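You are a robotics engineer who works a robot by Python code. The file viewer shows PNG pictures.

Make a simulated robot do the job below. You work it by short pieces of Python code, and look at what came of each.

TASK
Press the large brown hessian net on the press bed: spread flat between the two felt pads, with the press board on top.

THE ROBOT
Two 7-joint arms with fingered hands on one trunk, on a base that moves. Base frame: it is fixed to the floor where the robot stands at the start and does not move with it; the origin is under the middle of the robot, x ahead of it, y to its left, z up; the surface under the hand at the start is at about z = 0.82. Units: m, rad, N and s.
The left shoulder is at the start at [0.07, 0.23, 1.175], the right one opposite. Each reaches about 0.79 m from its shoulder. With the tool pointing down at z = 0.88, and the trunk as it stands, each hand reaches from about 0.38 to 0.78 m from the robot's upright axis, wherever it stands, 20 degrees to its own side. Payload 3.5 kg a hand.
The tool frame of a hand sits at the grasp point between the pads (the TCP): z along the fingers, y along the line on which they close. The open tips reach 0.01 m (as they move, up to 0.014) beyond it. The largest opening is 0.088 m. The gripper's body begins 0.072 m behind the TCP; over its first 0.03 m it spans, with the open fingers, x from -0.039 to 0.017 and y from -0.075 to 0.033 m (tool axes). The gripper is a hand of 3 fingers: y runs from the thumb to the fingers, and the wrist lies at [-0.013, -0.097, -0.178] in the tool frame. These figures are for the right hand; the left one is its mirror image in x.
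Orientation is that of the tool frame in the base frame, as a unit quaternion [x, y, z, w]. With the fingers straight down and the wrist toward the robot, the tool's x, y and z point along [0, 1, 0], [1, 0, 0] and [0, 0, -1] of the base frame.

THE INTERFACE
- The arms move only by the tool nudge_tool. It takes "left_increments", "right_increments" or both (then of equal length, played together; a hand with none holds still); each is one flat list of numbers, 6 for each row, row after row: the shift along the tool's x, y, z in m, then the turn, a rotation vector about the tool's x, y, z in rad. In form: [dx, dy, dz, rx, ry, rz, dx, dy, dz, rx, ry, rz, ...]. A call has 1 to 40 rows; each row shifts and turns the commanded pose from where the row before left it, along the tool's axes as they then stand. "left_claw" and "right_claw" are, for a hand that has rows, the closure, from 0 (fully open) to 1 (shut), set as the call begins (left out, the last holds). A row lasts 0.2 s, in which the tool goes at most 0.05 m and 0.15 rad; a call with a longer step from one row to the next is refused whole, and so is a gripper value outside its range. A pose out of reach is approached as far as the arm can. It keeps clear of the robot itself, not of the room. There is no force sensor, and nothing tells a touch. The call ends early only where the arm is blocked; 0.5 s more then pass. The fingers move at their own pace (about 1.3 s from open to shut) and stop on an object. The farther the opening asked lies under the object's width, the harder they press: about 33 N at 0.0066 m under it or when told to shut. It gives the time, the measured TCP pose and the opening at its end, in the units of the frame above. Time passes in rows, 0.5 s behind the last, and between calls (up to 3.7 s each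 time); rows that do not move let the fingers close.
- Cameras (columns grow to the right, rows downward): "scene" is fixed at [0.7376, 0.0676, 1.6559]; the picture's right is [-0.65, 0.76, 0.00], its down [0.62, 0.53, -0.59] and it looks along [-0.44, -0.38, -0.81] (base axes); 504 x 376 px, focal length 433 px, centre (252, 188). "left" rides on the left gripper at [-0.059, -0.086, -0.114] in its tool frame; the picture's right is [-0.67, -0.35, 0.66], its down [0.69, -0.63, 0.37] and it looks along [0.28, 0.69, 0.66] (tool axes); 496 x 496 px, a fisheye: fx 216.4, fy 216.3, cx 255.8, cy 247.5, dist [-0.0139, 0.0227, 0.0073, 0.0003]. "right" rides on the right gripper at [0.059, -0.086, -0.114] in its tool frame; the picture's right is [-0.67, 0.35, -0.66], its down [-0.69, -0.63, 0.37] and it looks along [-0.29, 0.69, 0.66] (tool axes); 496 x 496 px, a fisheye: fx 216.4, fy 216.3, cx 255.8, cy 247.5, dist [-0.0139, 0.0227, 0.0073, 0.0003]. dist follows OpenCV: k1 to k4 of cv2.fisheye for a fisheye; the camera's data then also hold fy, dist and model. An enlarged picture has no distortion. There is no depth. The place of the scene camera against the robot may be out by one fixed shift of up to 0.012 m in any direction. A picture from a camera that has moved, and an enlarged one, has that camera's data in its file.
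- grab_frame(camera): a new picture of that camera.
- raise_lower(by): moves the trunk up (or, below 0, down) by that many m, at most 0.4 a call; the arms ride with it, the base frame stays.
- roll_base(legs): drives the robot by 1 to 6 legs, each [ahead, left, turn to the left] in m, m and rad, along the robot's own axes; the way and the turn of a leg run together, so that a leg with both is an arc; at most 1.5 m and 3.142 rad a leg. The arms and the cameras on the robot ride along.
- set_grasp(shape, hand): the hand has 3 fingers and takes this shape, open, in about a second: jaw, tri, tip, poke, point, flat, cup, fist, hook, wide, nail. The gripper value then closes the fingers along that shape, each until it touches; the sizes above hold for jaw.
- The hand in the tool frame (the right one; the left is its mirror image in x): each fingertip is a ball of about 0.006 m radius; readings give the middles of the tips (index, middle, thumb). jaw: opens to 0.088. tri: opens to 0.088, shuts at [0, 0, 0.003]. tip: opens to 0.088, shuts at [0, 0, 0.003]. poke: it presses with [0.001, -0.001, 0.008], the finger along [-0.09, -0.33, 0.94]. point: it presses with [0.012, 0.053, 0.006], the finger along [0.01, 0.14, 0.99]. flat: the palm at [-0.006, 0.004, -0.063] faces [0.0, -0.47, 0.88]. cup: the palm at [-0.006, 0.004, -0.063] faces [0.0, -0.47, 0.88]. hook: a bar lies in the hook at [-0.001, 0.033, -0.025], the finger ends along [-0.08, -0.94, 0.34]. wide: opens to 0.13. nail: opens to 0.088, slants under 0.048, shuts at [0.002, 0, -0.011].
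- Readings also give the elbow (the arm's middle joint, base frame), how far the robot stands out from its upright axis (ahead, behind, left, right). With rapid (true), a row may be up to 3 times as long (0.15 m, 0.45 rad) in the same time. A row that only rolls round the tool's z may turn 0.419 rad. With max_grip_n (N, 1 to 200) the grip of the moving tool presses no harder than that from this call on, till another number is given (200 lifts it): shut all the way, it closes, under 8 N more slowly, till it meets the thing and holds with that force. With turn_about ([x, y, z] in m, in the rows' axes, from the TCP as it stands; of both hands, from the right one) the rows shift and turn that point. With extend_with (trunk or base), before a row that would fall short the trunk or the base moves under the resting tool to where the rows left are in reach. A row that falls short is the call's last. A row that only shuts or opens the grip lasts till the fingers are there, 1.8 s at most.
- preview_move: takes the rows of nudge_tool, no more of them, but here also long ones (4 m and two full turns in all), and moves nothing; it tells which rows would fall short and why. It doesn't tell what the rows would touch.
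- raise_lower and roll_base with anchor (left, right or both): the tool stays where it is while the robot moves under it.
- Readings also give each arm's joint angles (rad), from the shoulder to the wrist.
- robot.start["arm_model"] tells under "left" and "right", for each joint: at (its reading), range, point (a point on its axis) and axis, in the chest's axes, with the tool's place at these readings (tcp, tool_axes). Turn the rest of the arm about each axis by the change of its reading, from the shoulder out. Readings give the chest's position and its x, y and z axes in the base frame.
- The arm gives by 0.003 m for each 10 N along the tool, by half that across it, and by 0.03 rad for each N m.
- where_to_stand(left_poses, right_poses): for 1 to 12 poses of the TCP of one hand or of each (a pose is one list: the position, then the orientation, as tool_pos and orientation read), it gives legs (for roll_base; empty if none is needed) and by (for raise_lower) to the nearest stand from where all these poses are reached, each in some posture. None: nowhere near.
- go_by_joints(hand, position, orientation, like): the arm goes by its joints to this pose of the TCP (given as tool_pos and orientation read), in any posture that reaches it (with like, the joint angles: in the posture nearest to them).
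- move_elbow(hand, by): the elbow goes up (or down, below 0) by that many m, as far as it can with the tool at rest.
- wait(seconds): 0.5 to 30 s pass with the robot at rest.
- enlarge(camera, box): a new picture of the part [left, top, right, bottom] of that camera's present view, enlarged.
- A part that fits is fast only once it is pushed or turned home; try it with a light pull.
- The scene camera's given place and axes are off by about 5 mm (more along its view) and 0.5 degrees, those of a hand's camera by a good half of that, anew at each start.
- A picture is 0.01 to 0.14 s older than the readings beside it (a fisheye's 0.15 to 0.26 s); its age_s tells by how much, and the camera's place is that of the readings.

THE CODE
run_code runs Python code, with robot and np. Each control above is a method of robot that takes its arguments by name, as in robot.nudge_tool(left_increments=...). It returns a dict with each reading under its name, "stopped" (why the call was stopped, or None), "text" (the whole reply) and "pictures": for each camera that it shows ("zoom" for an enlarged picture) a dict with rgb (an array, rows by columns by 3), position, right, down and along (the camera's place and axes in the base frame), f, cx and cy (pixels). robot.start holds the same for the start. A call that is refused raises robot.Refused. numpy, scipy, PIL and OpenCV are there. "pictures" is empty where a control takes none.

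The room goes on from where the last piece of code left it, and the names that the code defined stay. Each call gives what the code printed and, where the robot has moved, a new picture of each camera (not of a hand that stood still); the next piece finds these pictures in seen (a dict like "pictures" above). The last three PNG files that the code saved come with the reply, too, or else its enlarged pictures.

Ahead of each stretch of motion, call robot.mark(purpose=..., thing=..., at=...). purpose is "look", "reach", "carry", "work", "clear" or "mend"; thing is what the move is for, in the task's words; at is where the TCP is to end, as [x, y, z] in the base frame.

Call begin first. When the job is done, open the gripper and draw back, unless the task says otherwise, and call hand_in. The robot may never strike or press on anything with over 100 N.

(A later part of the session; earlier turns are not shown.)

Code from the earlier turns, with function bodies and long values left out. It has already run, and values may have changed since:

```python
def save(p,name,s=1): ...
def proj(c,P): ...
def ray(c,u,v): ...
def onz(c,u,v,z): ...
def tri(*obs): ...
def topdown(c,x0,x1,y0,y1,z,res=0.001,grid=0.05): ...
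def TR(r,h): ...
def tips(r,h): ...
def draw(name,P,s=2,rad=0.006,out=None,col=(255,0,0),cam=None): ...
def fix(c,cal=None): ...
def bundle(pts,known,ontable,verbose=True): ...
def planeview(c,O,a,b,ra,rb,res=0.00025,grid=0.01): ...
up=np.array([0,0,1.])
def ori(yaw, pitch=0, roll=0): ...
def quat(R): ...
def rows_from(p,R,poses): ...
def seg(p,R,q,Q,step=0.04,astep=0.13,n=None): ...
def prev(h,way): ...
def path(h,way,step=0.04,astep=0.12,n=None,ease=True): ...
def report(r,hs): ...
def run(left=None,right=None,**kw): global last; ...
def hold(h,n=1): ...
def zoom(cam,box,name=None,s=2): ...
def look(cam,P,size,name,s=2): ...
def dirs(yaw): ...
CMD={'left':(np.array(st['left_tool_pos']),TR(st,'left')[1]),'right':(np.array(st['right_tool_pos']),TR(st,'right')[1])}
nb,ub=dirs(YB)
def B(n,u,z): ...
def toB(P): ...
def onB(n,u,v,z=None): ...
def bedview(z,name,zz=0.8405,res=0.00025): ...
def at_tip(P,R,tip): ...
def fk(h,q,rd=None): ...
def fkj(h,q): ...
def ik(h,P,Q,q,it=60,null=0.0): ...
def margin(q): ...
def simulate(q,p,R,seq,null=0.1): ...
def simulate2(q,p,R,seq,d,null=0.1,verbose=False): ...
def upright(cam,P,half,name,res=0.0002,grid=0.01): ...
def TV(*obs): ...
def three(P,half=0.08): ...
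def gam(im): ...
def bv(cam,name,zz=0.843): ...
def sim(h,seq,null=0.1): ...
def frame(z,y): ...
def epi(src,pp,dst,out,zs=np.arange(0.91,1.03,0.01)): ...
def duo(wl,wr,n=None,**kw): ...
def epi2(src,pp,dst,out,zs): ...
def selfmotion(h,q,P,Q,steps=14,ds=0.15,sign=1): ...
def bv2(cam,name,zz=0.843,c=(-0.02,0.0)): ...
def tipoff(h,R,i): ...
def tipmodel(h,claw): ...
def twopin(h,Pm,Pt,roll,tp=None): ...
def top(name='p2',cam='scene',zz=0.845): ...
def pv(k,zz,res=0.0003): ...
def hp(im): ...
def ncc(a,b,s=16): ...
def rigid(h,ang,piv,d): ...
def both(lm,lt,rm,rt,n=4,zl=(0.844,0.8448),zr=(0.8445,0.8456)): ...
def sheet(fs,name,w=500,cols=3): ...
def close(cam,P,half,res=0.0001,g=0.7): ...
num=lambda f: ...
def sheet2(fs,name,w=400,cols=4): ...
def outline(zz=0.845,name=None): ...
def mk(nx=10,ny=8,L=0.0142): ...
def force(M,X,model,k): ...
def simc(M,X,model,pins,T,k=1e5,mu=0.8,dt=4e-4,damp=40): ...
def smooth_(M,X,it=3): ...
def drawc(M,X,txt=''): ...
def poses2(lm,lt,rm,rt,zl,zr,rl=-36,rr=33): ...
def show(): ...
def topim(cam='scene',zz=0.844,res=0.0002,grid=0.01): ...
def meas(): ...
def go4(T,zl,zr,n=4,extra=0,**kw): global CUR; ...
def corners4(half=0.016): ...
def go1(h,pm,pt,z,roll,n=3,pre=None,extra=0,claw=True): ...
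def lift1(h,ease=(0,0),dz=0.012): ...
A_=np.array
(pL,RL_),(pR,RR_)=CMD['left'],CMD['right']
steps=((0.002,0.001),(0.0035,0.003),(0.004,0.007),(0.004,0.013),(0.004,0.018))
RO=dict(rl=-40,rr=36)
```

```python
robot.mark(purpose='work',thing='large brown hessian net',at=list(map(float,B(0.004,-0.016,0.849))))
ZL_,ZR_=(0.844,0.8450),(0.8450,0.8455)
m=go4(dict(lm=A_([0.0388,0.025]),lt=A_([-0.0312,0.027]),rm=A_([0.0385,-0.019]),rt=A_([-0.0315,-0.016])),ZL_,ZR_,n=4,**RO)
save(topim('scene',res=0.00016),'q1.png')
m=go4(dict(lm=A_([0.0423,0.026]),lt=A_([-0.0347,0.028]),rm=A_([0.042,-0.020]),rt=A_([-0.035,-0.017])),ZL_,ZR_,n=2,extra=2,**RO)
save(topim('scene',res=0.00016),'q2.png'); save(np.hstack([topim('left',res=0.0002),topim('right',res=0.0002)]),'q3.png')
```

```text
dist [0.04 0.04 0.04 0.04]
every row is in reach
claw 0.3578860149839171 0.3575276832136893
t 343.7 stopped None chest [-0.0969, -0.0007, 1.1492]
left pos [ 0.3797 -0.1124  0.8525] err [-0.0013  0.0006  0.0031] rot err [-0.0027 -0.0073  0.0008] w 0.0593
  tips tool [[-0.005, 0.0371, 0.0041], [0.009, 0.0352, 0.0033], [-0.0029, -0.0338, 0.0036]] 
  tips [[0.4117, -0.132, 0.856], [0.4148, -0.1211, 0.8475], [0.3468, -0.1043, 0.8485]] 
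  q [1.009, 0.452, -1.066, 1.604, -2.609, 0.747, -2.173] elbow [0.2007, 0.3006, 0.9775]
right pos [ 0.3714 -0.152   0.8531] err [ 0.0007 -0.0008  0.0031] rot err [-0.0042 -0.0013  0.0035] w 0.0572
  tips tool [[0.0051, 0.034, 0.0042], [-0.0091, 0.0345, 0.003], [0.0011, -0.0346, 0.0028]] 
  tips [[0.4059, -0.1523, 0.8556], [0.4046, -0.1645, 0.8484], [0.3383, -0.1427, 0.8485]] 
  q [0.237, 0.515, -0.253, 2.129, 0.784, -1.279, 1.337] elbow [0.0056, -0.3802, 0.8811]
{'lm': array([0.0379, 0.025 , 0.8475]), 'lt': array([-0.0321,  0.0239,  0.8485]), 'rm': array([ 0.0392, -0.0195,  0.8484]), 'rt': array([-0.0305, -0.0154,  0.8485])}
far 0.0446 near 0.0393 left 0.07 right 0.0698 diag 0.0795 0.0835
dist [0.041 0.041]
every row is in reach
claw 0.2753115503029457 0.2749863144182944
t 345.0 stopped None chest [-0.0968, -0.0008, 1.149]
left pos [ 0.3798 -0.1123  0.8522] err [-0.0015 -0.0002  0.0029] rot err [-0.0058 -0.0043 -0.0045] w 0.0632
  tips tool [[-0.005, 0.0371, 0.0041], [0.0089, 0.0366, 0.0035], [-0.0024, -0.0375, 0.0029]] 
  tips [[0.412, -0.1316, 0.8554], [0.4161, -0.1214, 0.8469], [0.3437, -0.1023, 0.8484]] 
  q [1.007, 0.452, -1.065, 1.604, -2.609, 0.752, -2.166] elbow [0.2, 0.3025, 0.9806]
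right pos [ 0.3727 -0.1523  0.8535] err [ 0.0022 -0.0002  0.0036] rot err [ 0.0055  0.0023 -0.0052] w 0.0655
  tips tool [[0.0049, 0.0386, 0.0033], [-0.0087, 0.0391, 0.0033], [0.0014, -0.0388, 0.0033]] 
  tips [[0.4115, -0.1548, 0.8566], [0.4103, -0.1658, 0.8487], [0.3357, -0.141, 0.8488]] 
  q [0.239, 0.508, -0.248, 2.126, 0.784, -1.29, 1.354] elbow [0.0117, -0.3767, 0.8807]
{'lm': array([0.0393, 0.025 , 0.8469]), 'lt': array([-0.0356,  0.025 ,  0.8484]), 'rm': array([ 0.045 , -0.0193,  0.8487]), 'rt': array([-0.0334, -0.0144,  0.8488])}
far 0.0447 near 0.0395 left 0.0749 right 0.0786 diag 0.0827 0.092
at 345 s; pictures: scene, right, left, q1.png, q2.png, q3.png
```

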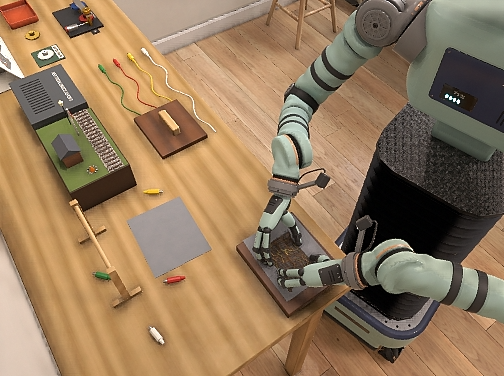

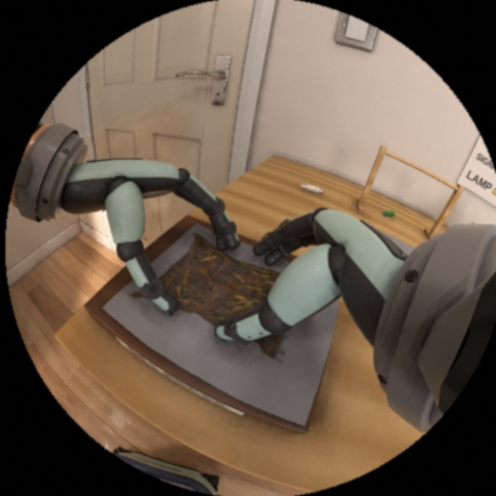

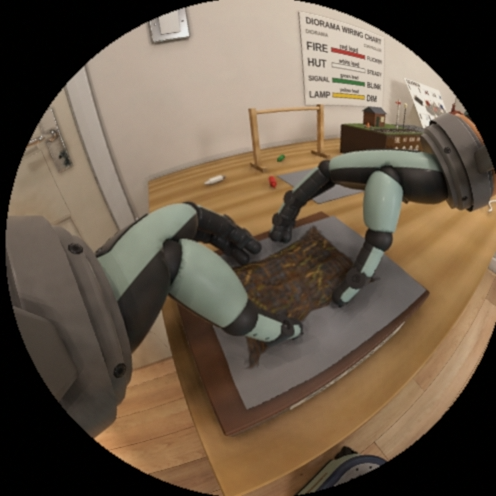

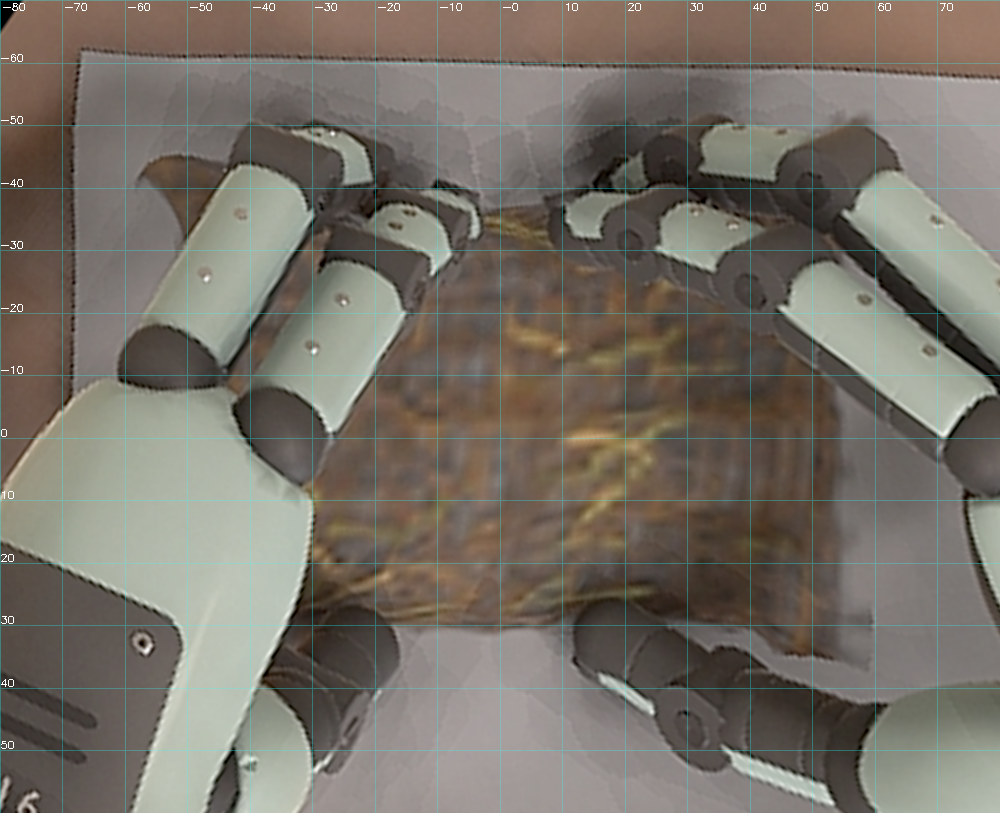

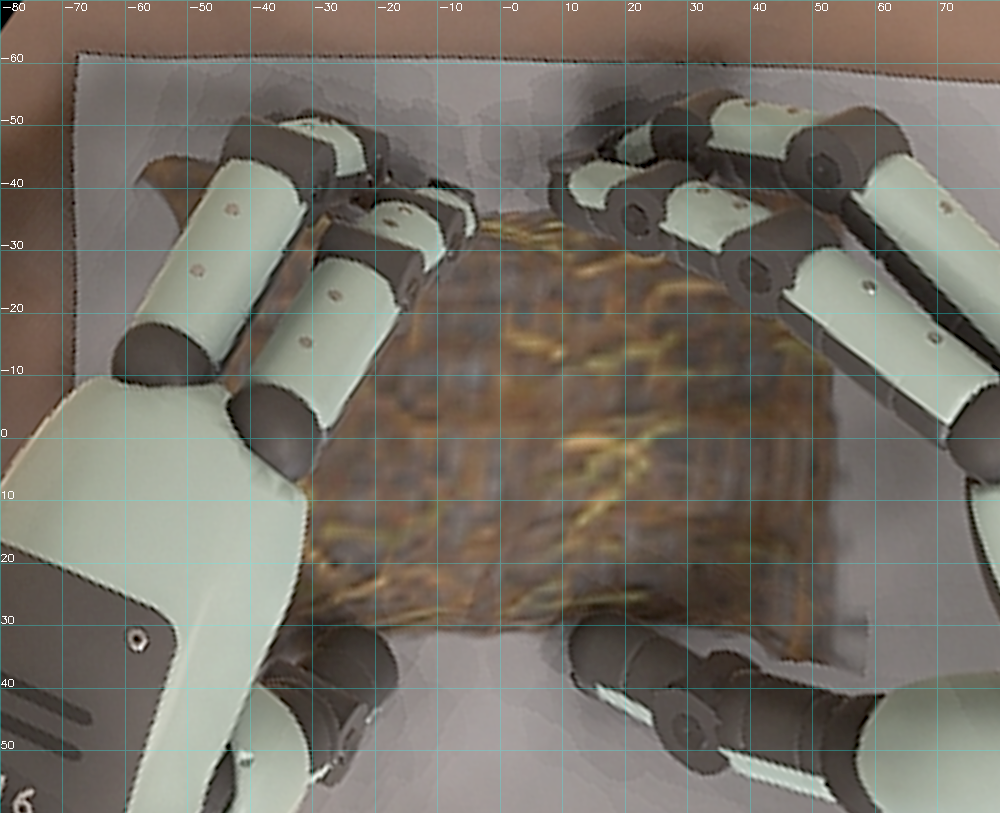

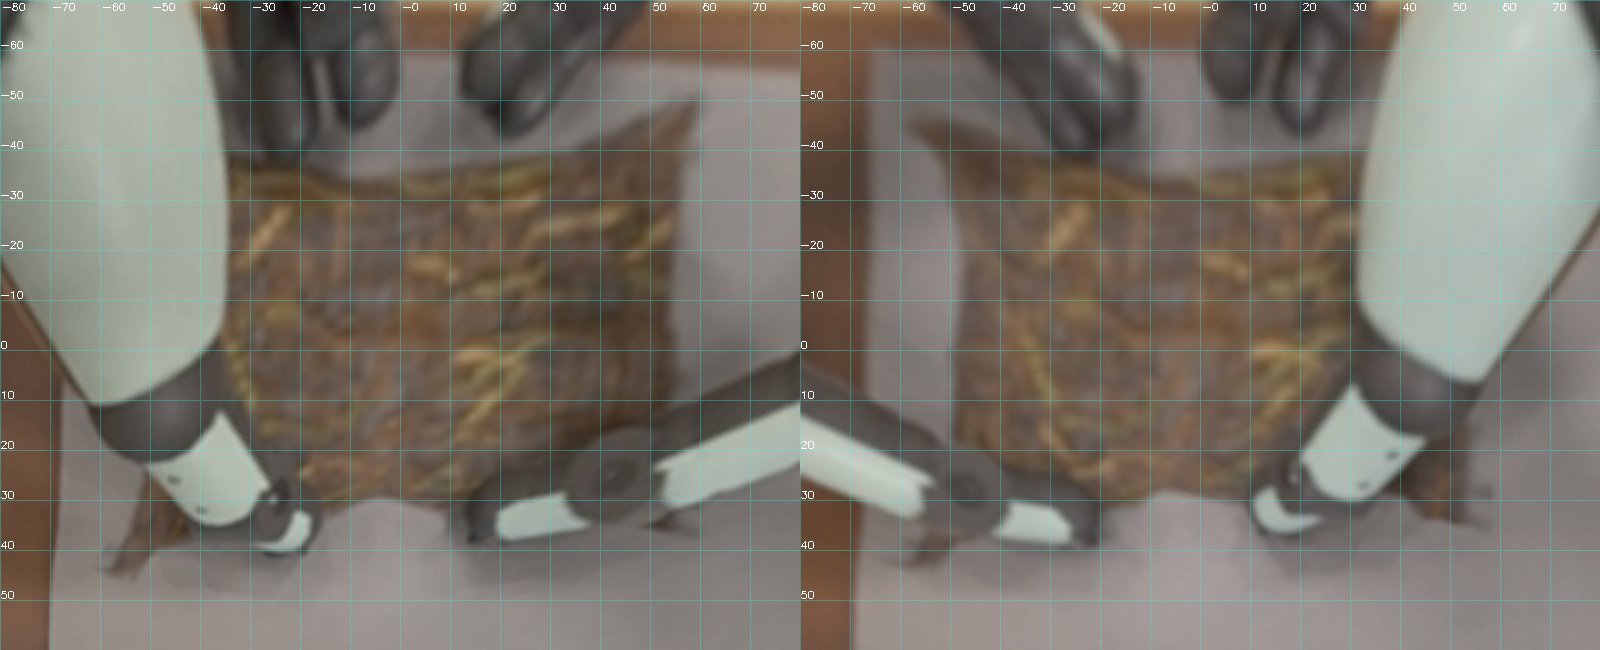

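```python
corners4(0.02)
```

```text
at 345 s; pictures: q1.png
```

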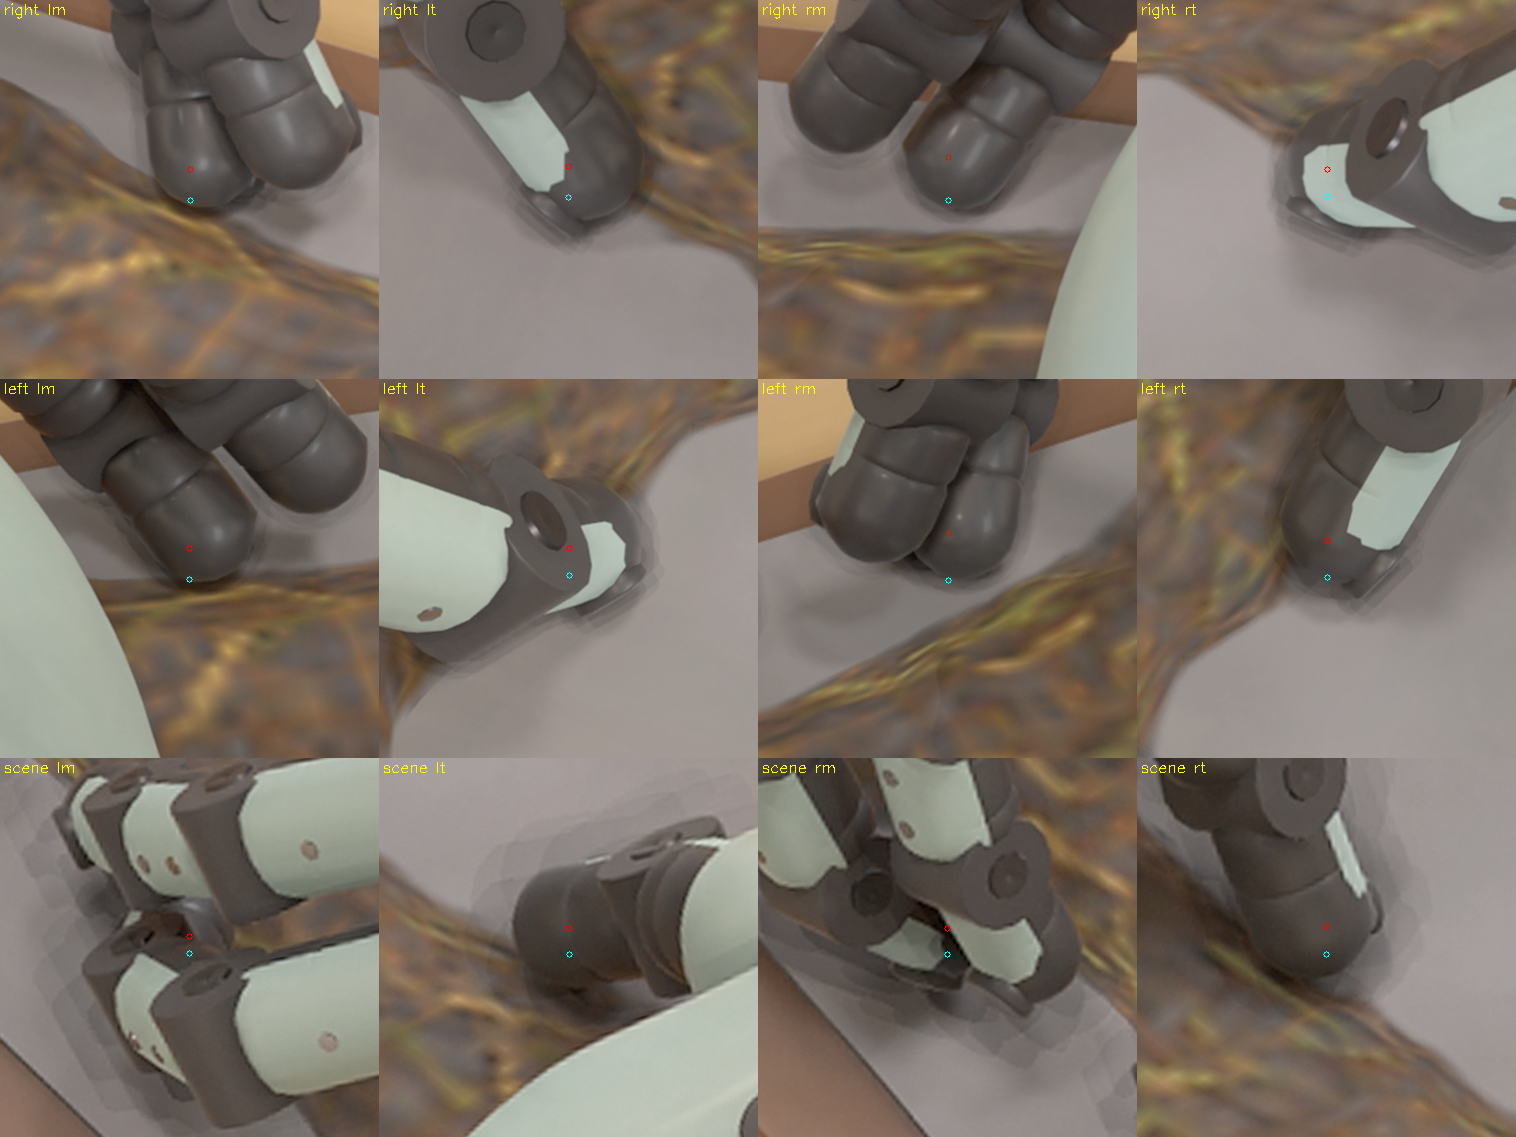

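```python
m=go1('left',(0.0475,0.026),(-0.0375,0.028),ZL_,-40,n=2,extra=2)
corners4(0.02); save(np.hstack([topim('left',res=0.0002),topim('right',res=0.0002)]),'q3.png')
```

```text
t 346.8 stopped None chest [-0.0969, -0.0008, 1.149]
left pos [ 0.3807 -0.111   0.8522] err [-0.0018  0.0015  0.0031] rot err [-0.0045 -0.0006 -0.0019] w 0.0762
  tips tool [[-0.0044, 0.0423, 0.0025], [0.009, 0.0451, 0.0031], [-0.0007, -0.0444, 0.0024]] 
  tips [[0.4185, -0.1302, 0.8563], [0.4251, -0.1222, 0.8474], [0.3385, -0.0977, 0.8475]] 
  q [1.007, 0.452, -1.059, 1.606, -2.621, 0.768, -2.152] elbow [0.2, 0.3025, 0.9806]
claw 0.181 {'lm': array([0.0482, 0.0266, 0.8474]), 'lt': array([-0.0418,  0.0282,  0.8475])}
at 347 s; pictures: scene, left, q1.png, q3.png
```

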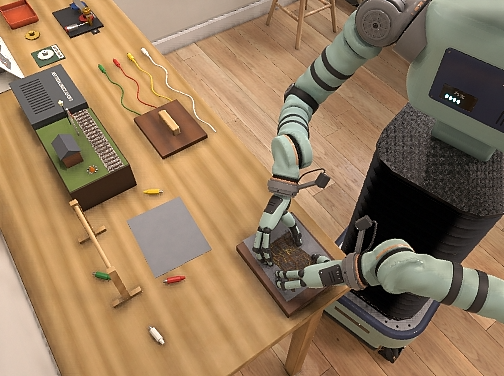

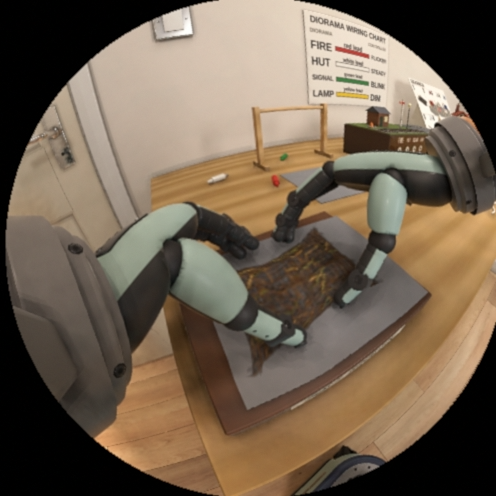

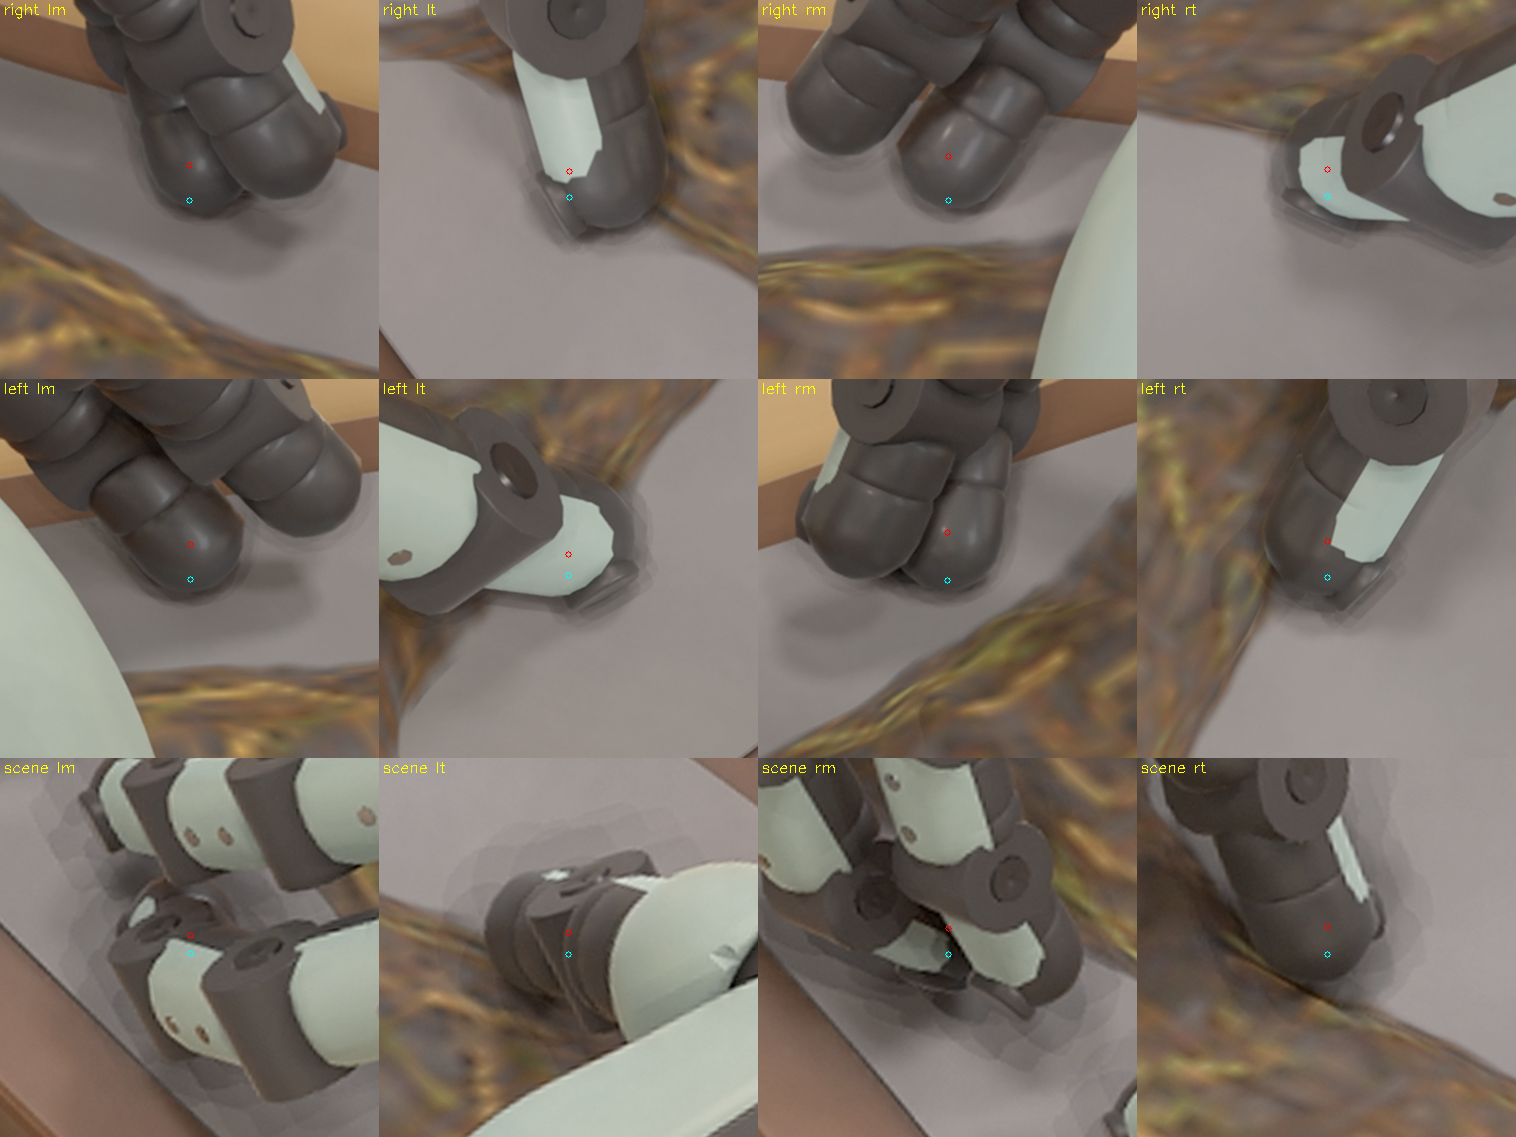

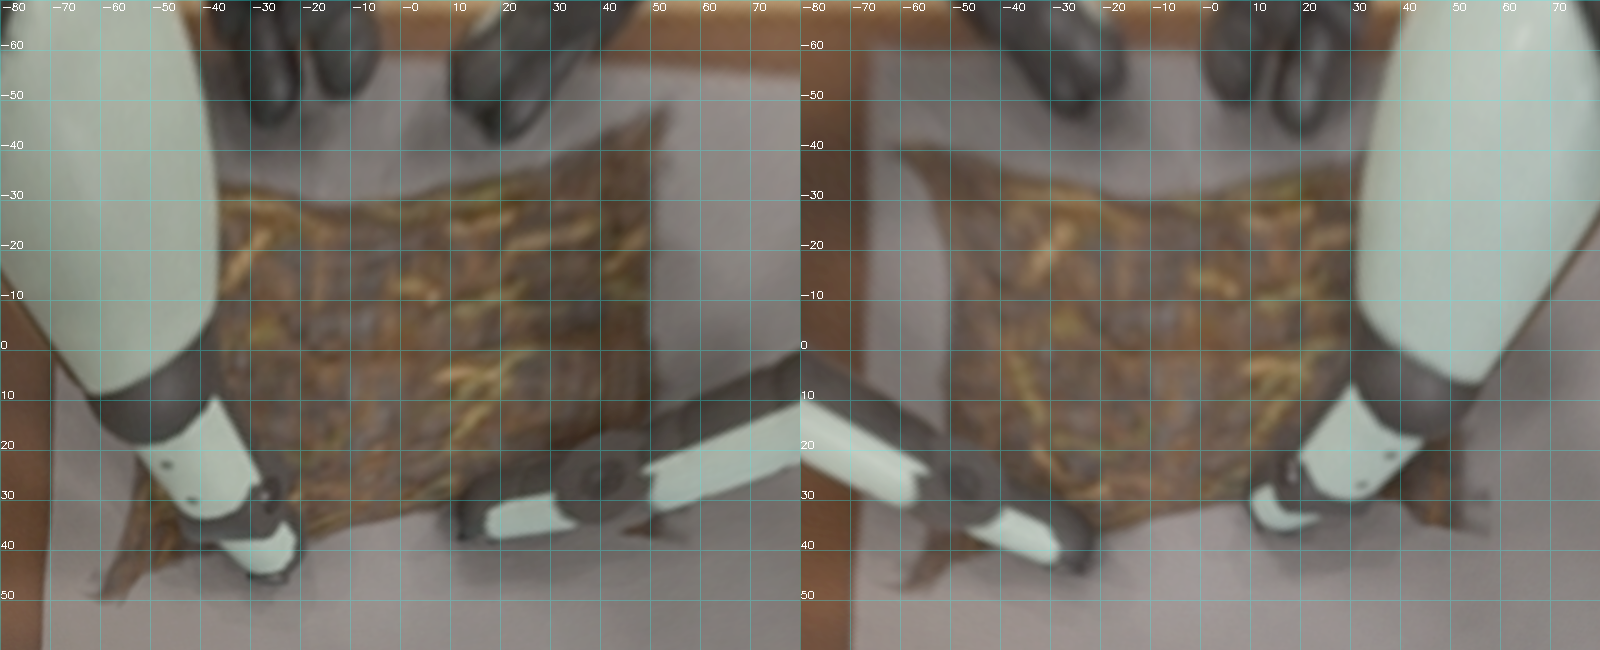

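```python
robot.mark(purpose='mend',thing='large brown hessian net',at=list(map(float,B(0.0,-0.015,0.857))))
(pL,RL_),(pR,RR_)=CMD['left'],CMD['right']
run(left=[(pL+up*z_,RL_) for z_ in (0.004,0.009,0.011)],right=[(pR+up*z_,RR_) for z_ in (0.004,0.009,0.011)])
m=go4(dict(lm=A_([0.0310,0.026]),lt=A_([-0.0365,0.028]),rm=A_([0.0305,-0.019]),rt=A_([-0.0325,-0.016])),(0.853,0.8535),(0.8535,0.854),n=2,extra=1,**RO)
corners4(0.02); save(np.hstack([topim('left',res=0.0002),topim('right',res=0.0002)]),'q3.png'); save(topim('scene',res=0.00016),'q2.png')
```

```text
t 347.9 stopped None chest [-0.0952, -0.001, 1.1487]
left pos [ 0.382  -0.1116  0.8589] err [-0.0005  0.0009 -0.0012] rot err [-0.0019 -0.0042 -0.002 ] w 0.0728
  tips tool [[-0.0044, 0.0423, 0.0025], [0.0097, 0.042, 0.0031], [0.0001, -0.0421, 0.0031]] 
  tips [[0.4198, -0.1309, 0.8631], [0.4238, -0.1212, 0.8535], [0.3421, -0.0989, 0.8532]] 
  q [1.014, 0.456, -1.056, 1.627, -2.641, 0.789, -2.138] elbow [0.2035, 0.3032, 0.9798]
right pos [ 0.3717 -0.152   0.8617] err [0.0012 0.0001 0.0008] rot err [ 0.0053 -0.0004 -0.006 ] w 0.0656
  tips tool [[0.0049, 0.0386, 0.0033], [-0.0096, 0.0375, 0.0037], [-0.0006, -0.0393, 0.0031]] 
  tips [[0.4105, -0.1546, 0.8649], [0.4077, -0.1656, 0.856], [0.334, -0.1423, 0.8558]] 
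  q [0.248, 0.511, -0.241, 2.152, 0.799, -1.328, 1.377] elbow [0.0114, -0.3765, 0.8802]
dist [0.041 0.041]
every row is in reach
claw 0.3874781869683375 0.4402193066322328
t 348.9 stopped None chest [-0.0952, -0.0011, 1.1487]
left pos [ 0.374  -0.1087  0.8575] err [-0.0009  0.0016 -0.0006] rot err [0.001 0.002 0.006] w 0.0575
  tips tool [[-0.005, 0.033, 0.0032], [0.0096, 0.0327, 0.0028], [0.0, -0.035, 0.0027]] 
  tips [[0.4023, -0.1262, 0.8613], [0.407, -0.1158, 0.8522], [0.3411, -0.0976, 0.8522]] 
  q [0.998, 0.473, -1.063, 1.655, -2.641, 0.77, -2.149] elbow [0.1963, 0.3114, 0.9773]
right pos [ 0.3684 -0.1486  0.8577] err [ 0.0021  0.0015 -0.0009] rot err [ 0.0029 -0.0005 -0.0037] w 0.0523
  tips tool [[0.0051, 0.033, 0.003], [-0.0089, 0.0304, 0.0048], [0.0004, -0.0328, 0.0027]] 
  tips [[0.4017, -0.1494, 0.8613], [0.398, -0.1591, 0.8514], [0.337, -0.1403, 0.8527]] 
  q [0.23, 0.51, -0.251, 2.155, 0.78, -1.295, 1.349] elbow [0.005, -0.3765, 0.882]
{'lm': array([0.0291, 0.0282, 0.8522]), 'lt': array([-0.0393,  0.0289,  0.8522]), 'rm': array([ 0.0314, -0.016 ,  0.8514]), 'rt': array([-0.0324, -0.0134,  0.8527])}
far 0.0442 near 0.0429 left 0.0684 right 0.0639 diag 0.0742 0.0838
at 349 s; pictures: scene, right, left, q1.png, q3.png, q2.png
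```

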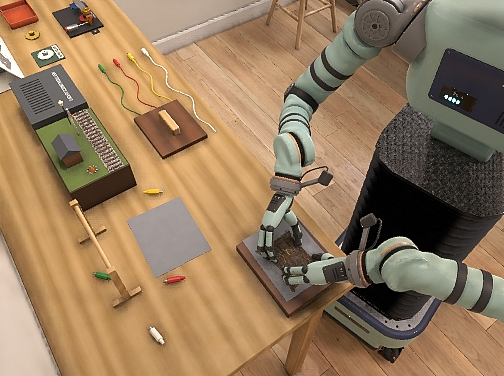

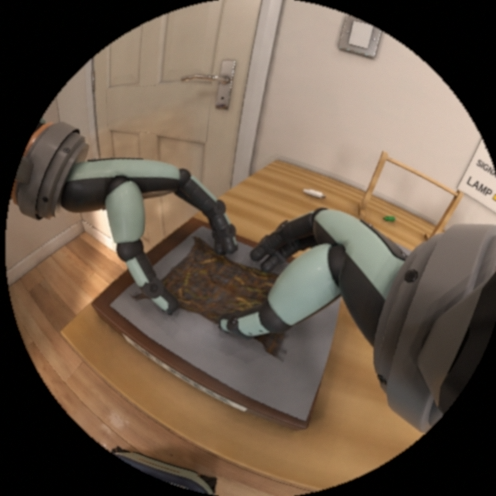

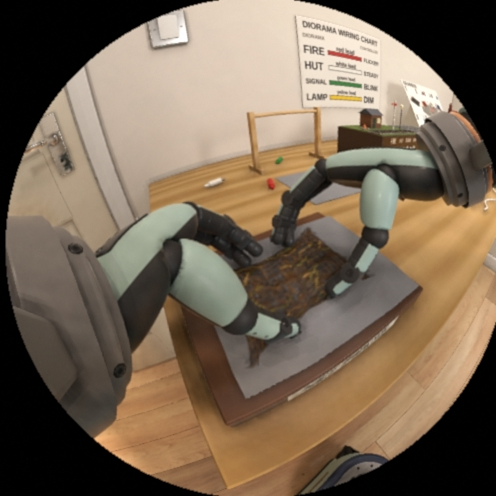

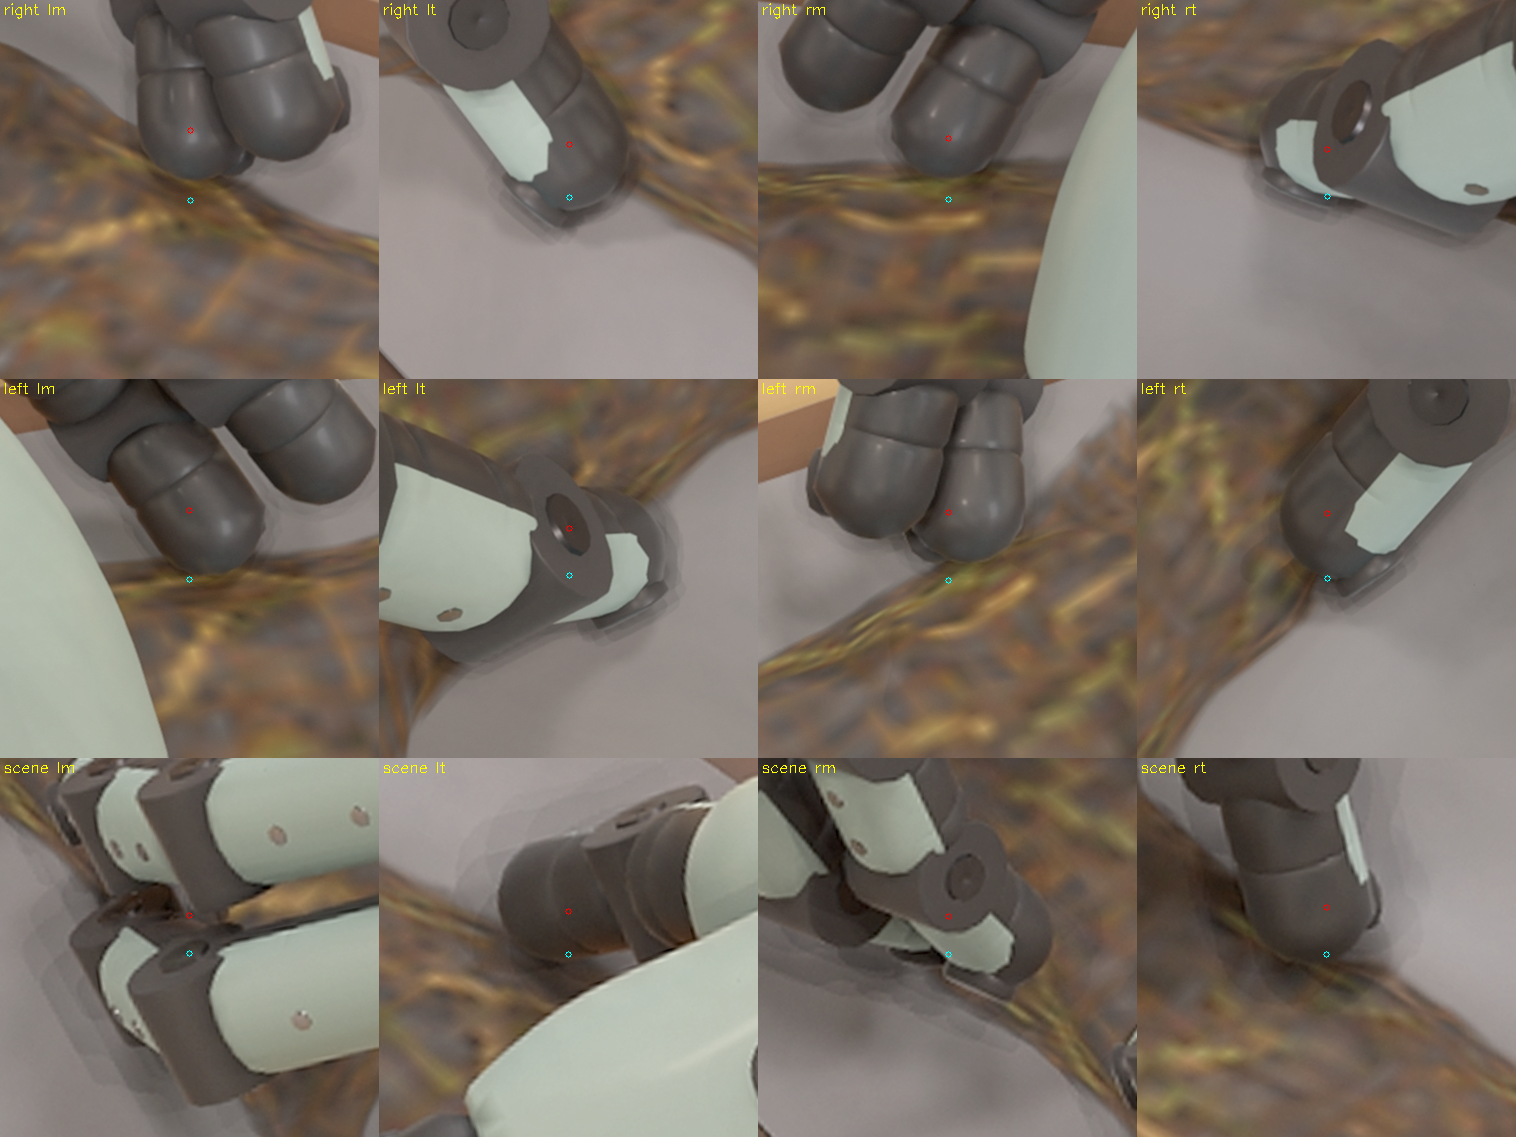

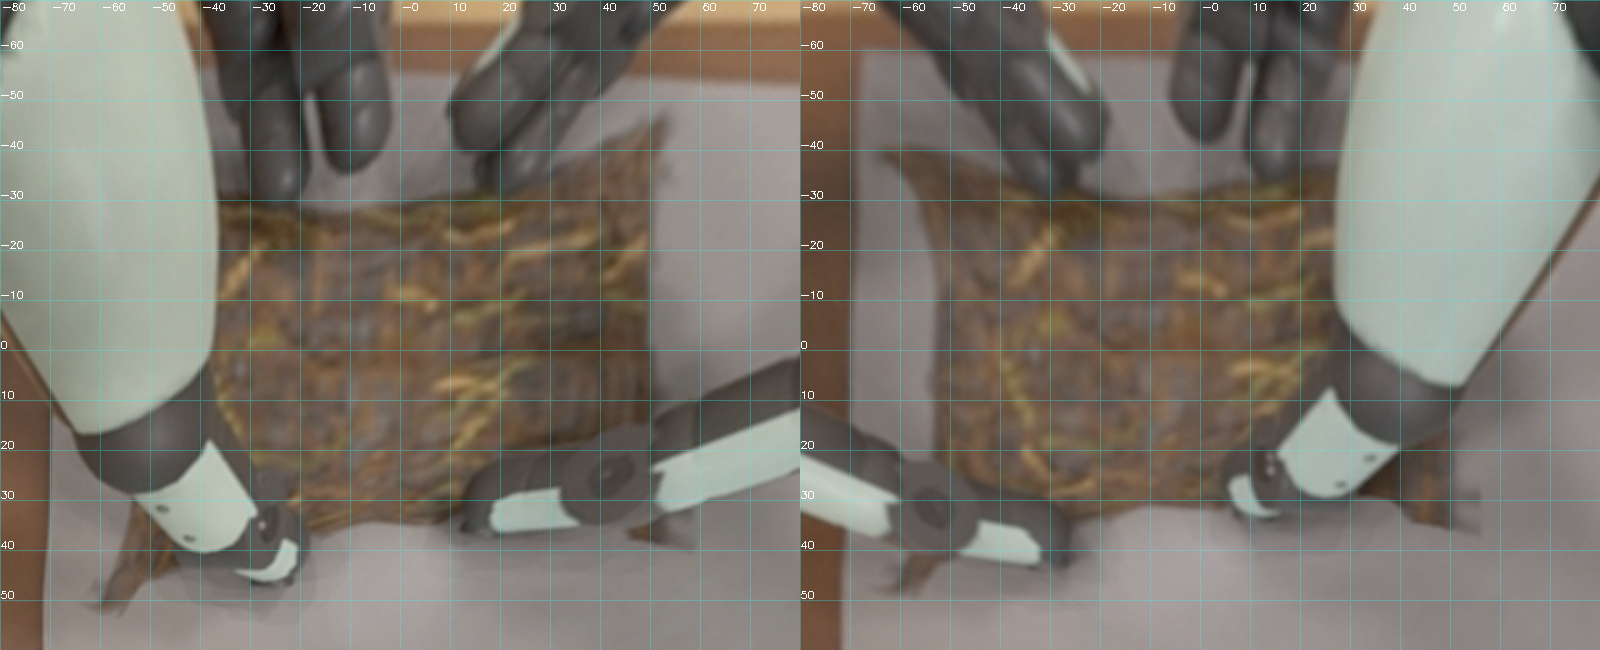

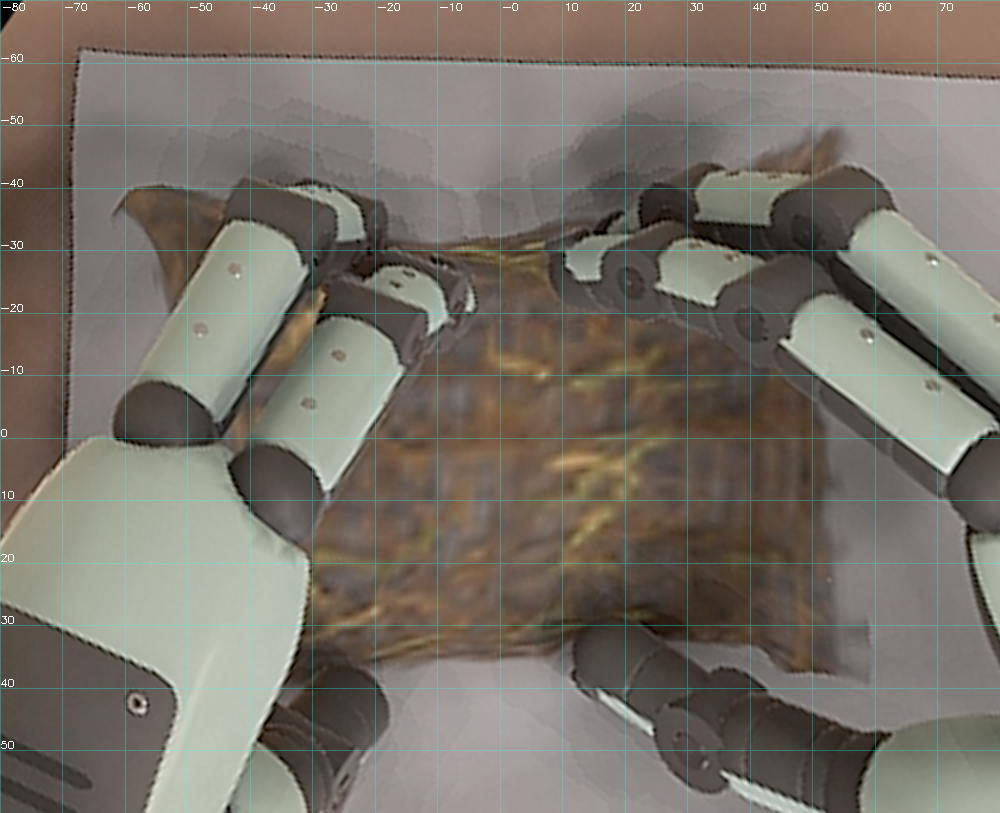

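```python
robot.mark(purpose='work',thing='large brown hessian net',at=list(map(float,B(0.003,-0.016,0.849))))
m=go4(dict(lm=A_([0.0315,0.026]),lt=A_([-0.0360,0.028]),rm=A_([0.0305,-0.019]),rt=A_([-0.0325,-0.016])),ZL_,ZR_,n=3,**RO)
m=go4(dict(lm=A_([0.0395,0.0265]),lt=A_([-0.0370,0.0285]),rm=A_([0.0385,-0.020]),rt=A_([-0.0335,-0.017])),ZL_,ZR_,n=2,extra=2,**RO)
corners4(0.02); save(np.hstack([topim('left',res=0.0002),topim('right',res=0.0002)]),'q3.png'); save(topim('scene',res=0.00016),'q2.png')
```

```text
dist [0.041 0.041 0.041]
every row is in reach
claw 0.3874125458590676 0.44021930663223313
t 350.0 stopped None chest [-0.0983, -0.0001, 1.1486]
left pos [ 0.3734 -0.1081  0.8525] err [-0.002   0.0023  0.0031] rot err [-0.0012 -0.0023  0.005 ] w 0.0561
  tips tool [[-0.0043, 0.032, 0.003], [0.008, 0.0334, 0.002], [-0.0018, -0.0354, 0.0026]] 
  tips [[0.4011, -0.1247, 0.8558], [0.4067, -0.1161, 0.8488], [0.3396, -0.098, 0.8485]] 
  q [0.998, 0.468, -1.07, 1.63, -2.618, 0.747, -2.161] elbow [0.198, 0.3062, 0.977]
right pos [ 0.3644 -0.1494  0.8527] err [-0.0019  0.0007  0.0026] rot err [ 0.0041 -0.002  -0.0041] w 0.0495
  tips tool [[0.0052, 0.0309, 0.0041], [-0.0081, 0.032, 0.0034], [0.0018, -0.031, 0.0039]] 
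  tips [[0.3959, -0.1491, 0.8554], [0.3954, -0.1603, 0.8482], [0.3351, -0.1396, 0.8477]] 
  q [0.218, 0.51, -0.255, 2.142, 0.768, -1.26, 1.33] elbow [0.0008, -0.3779, 0.8813]
{'lm': array([0.0288, 0.0278, 0.8488]), 'lt': array([-0.0407,  0.0282,  0.8485]), 'rm': array([ 0.0292, -0.0179,  0.8482]), 'rt': array([-0.0344, -0.0132,  0.8477])}
far 0.0457 near 0.0419 left 0.0695 right 0.0638 diag 0.0753 0.0837
dist [0.041 0.042]
every row is in reach
claw 0.28120543134635717 0.33393105285473584
t 351.3 stopped None chest [-0.0984, 0.0, 1.1484]
left pos [ 0.3761 -0.1115  0.8525] err [-0.0028 -0.0005  0.0032] rot err [-0.0092 -0.0045  0.001 ] w 0.0621
  tips tool [[-0.0049, 0.0372, 0.0031], [0.009, 0.0365, 0.0023], [-0.0014, -0.0384, 0.003]] 
  tips [[0.4086, -0.13, 0.8565], [0.4126, -0.1196, 0.8481], [0.3394, -0.1008, 0.8478]] 
  q [0.997, 0.459, -1.063, 1.621, -2.63, 0.754, -2.147] elbow [0.1968, 0.3036, 0.9769]
right pos [ 0.3702 -0.1509  0.8535] err [0.0007 0.001  0.0036] rot err [ 0.0015 -0.0057  0.0022] w 0.0603
  tips tool [[0.0055, 0.0347, 0.0035], [-0.0105, 0.0362, 0.0034], [0.0012, -0.0362, 0.0031]] 
  tips [[0.4053, -0.1516, 0.857], [0.405, -0.1647, 0.8478], [0.3356, -0.1409, 0.8485]] 
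  q [0.234, 0.508, -0.251, 2.129, 0.775, -1.274, 1.339] elbow [0.0083, -0.378, 0.878]
{'lm': array([0.0355, 0.0259, 0.8481]), 'lt': array([-0.0402,  0.0254,  0.8478]), 'rm': array([ 0.0396, -0.0197,  0.8478]), 'rt': array([-0.0336, -0.0143,  0.8485])}
far 0.0457 near 0.0403 left 0.0756 right 0.0733 diag 0.0799 0.0916
at 351 s; pictures: scene, right, left, q1.png, q3.png, q2.png
```

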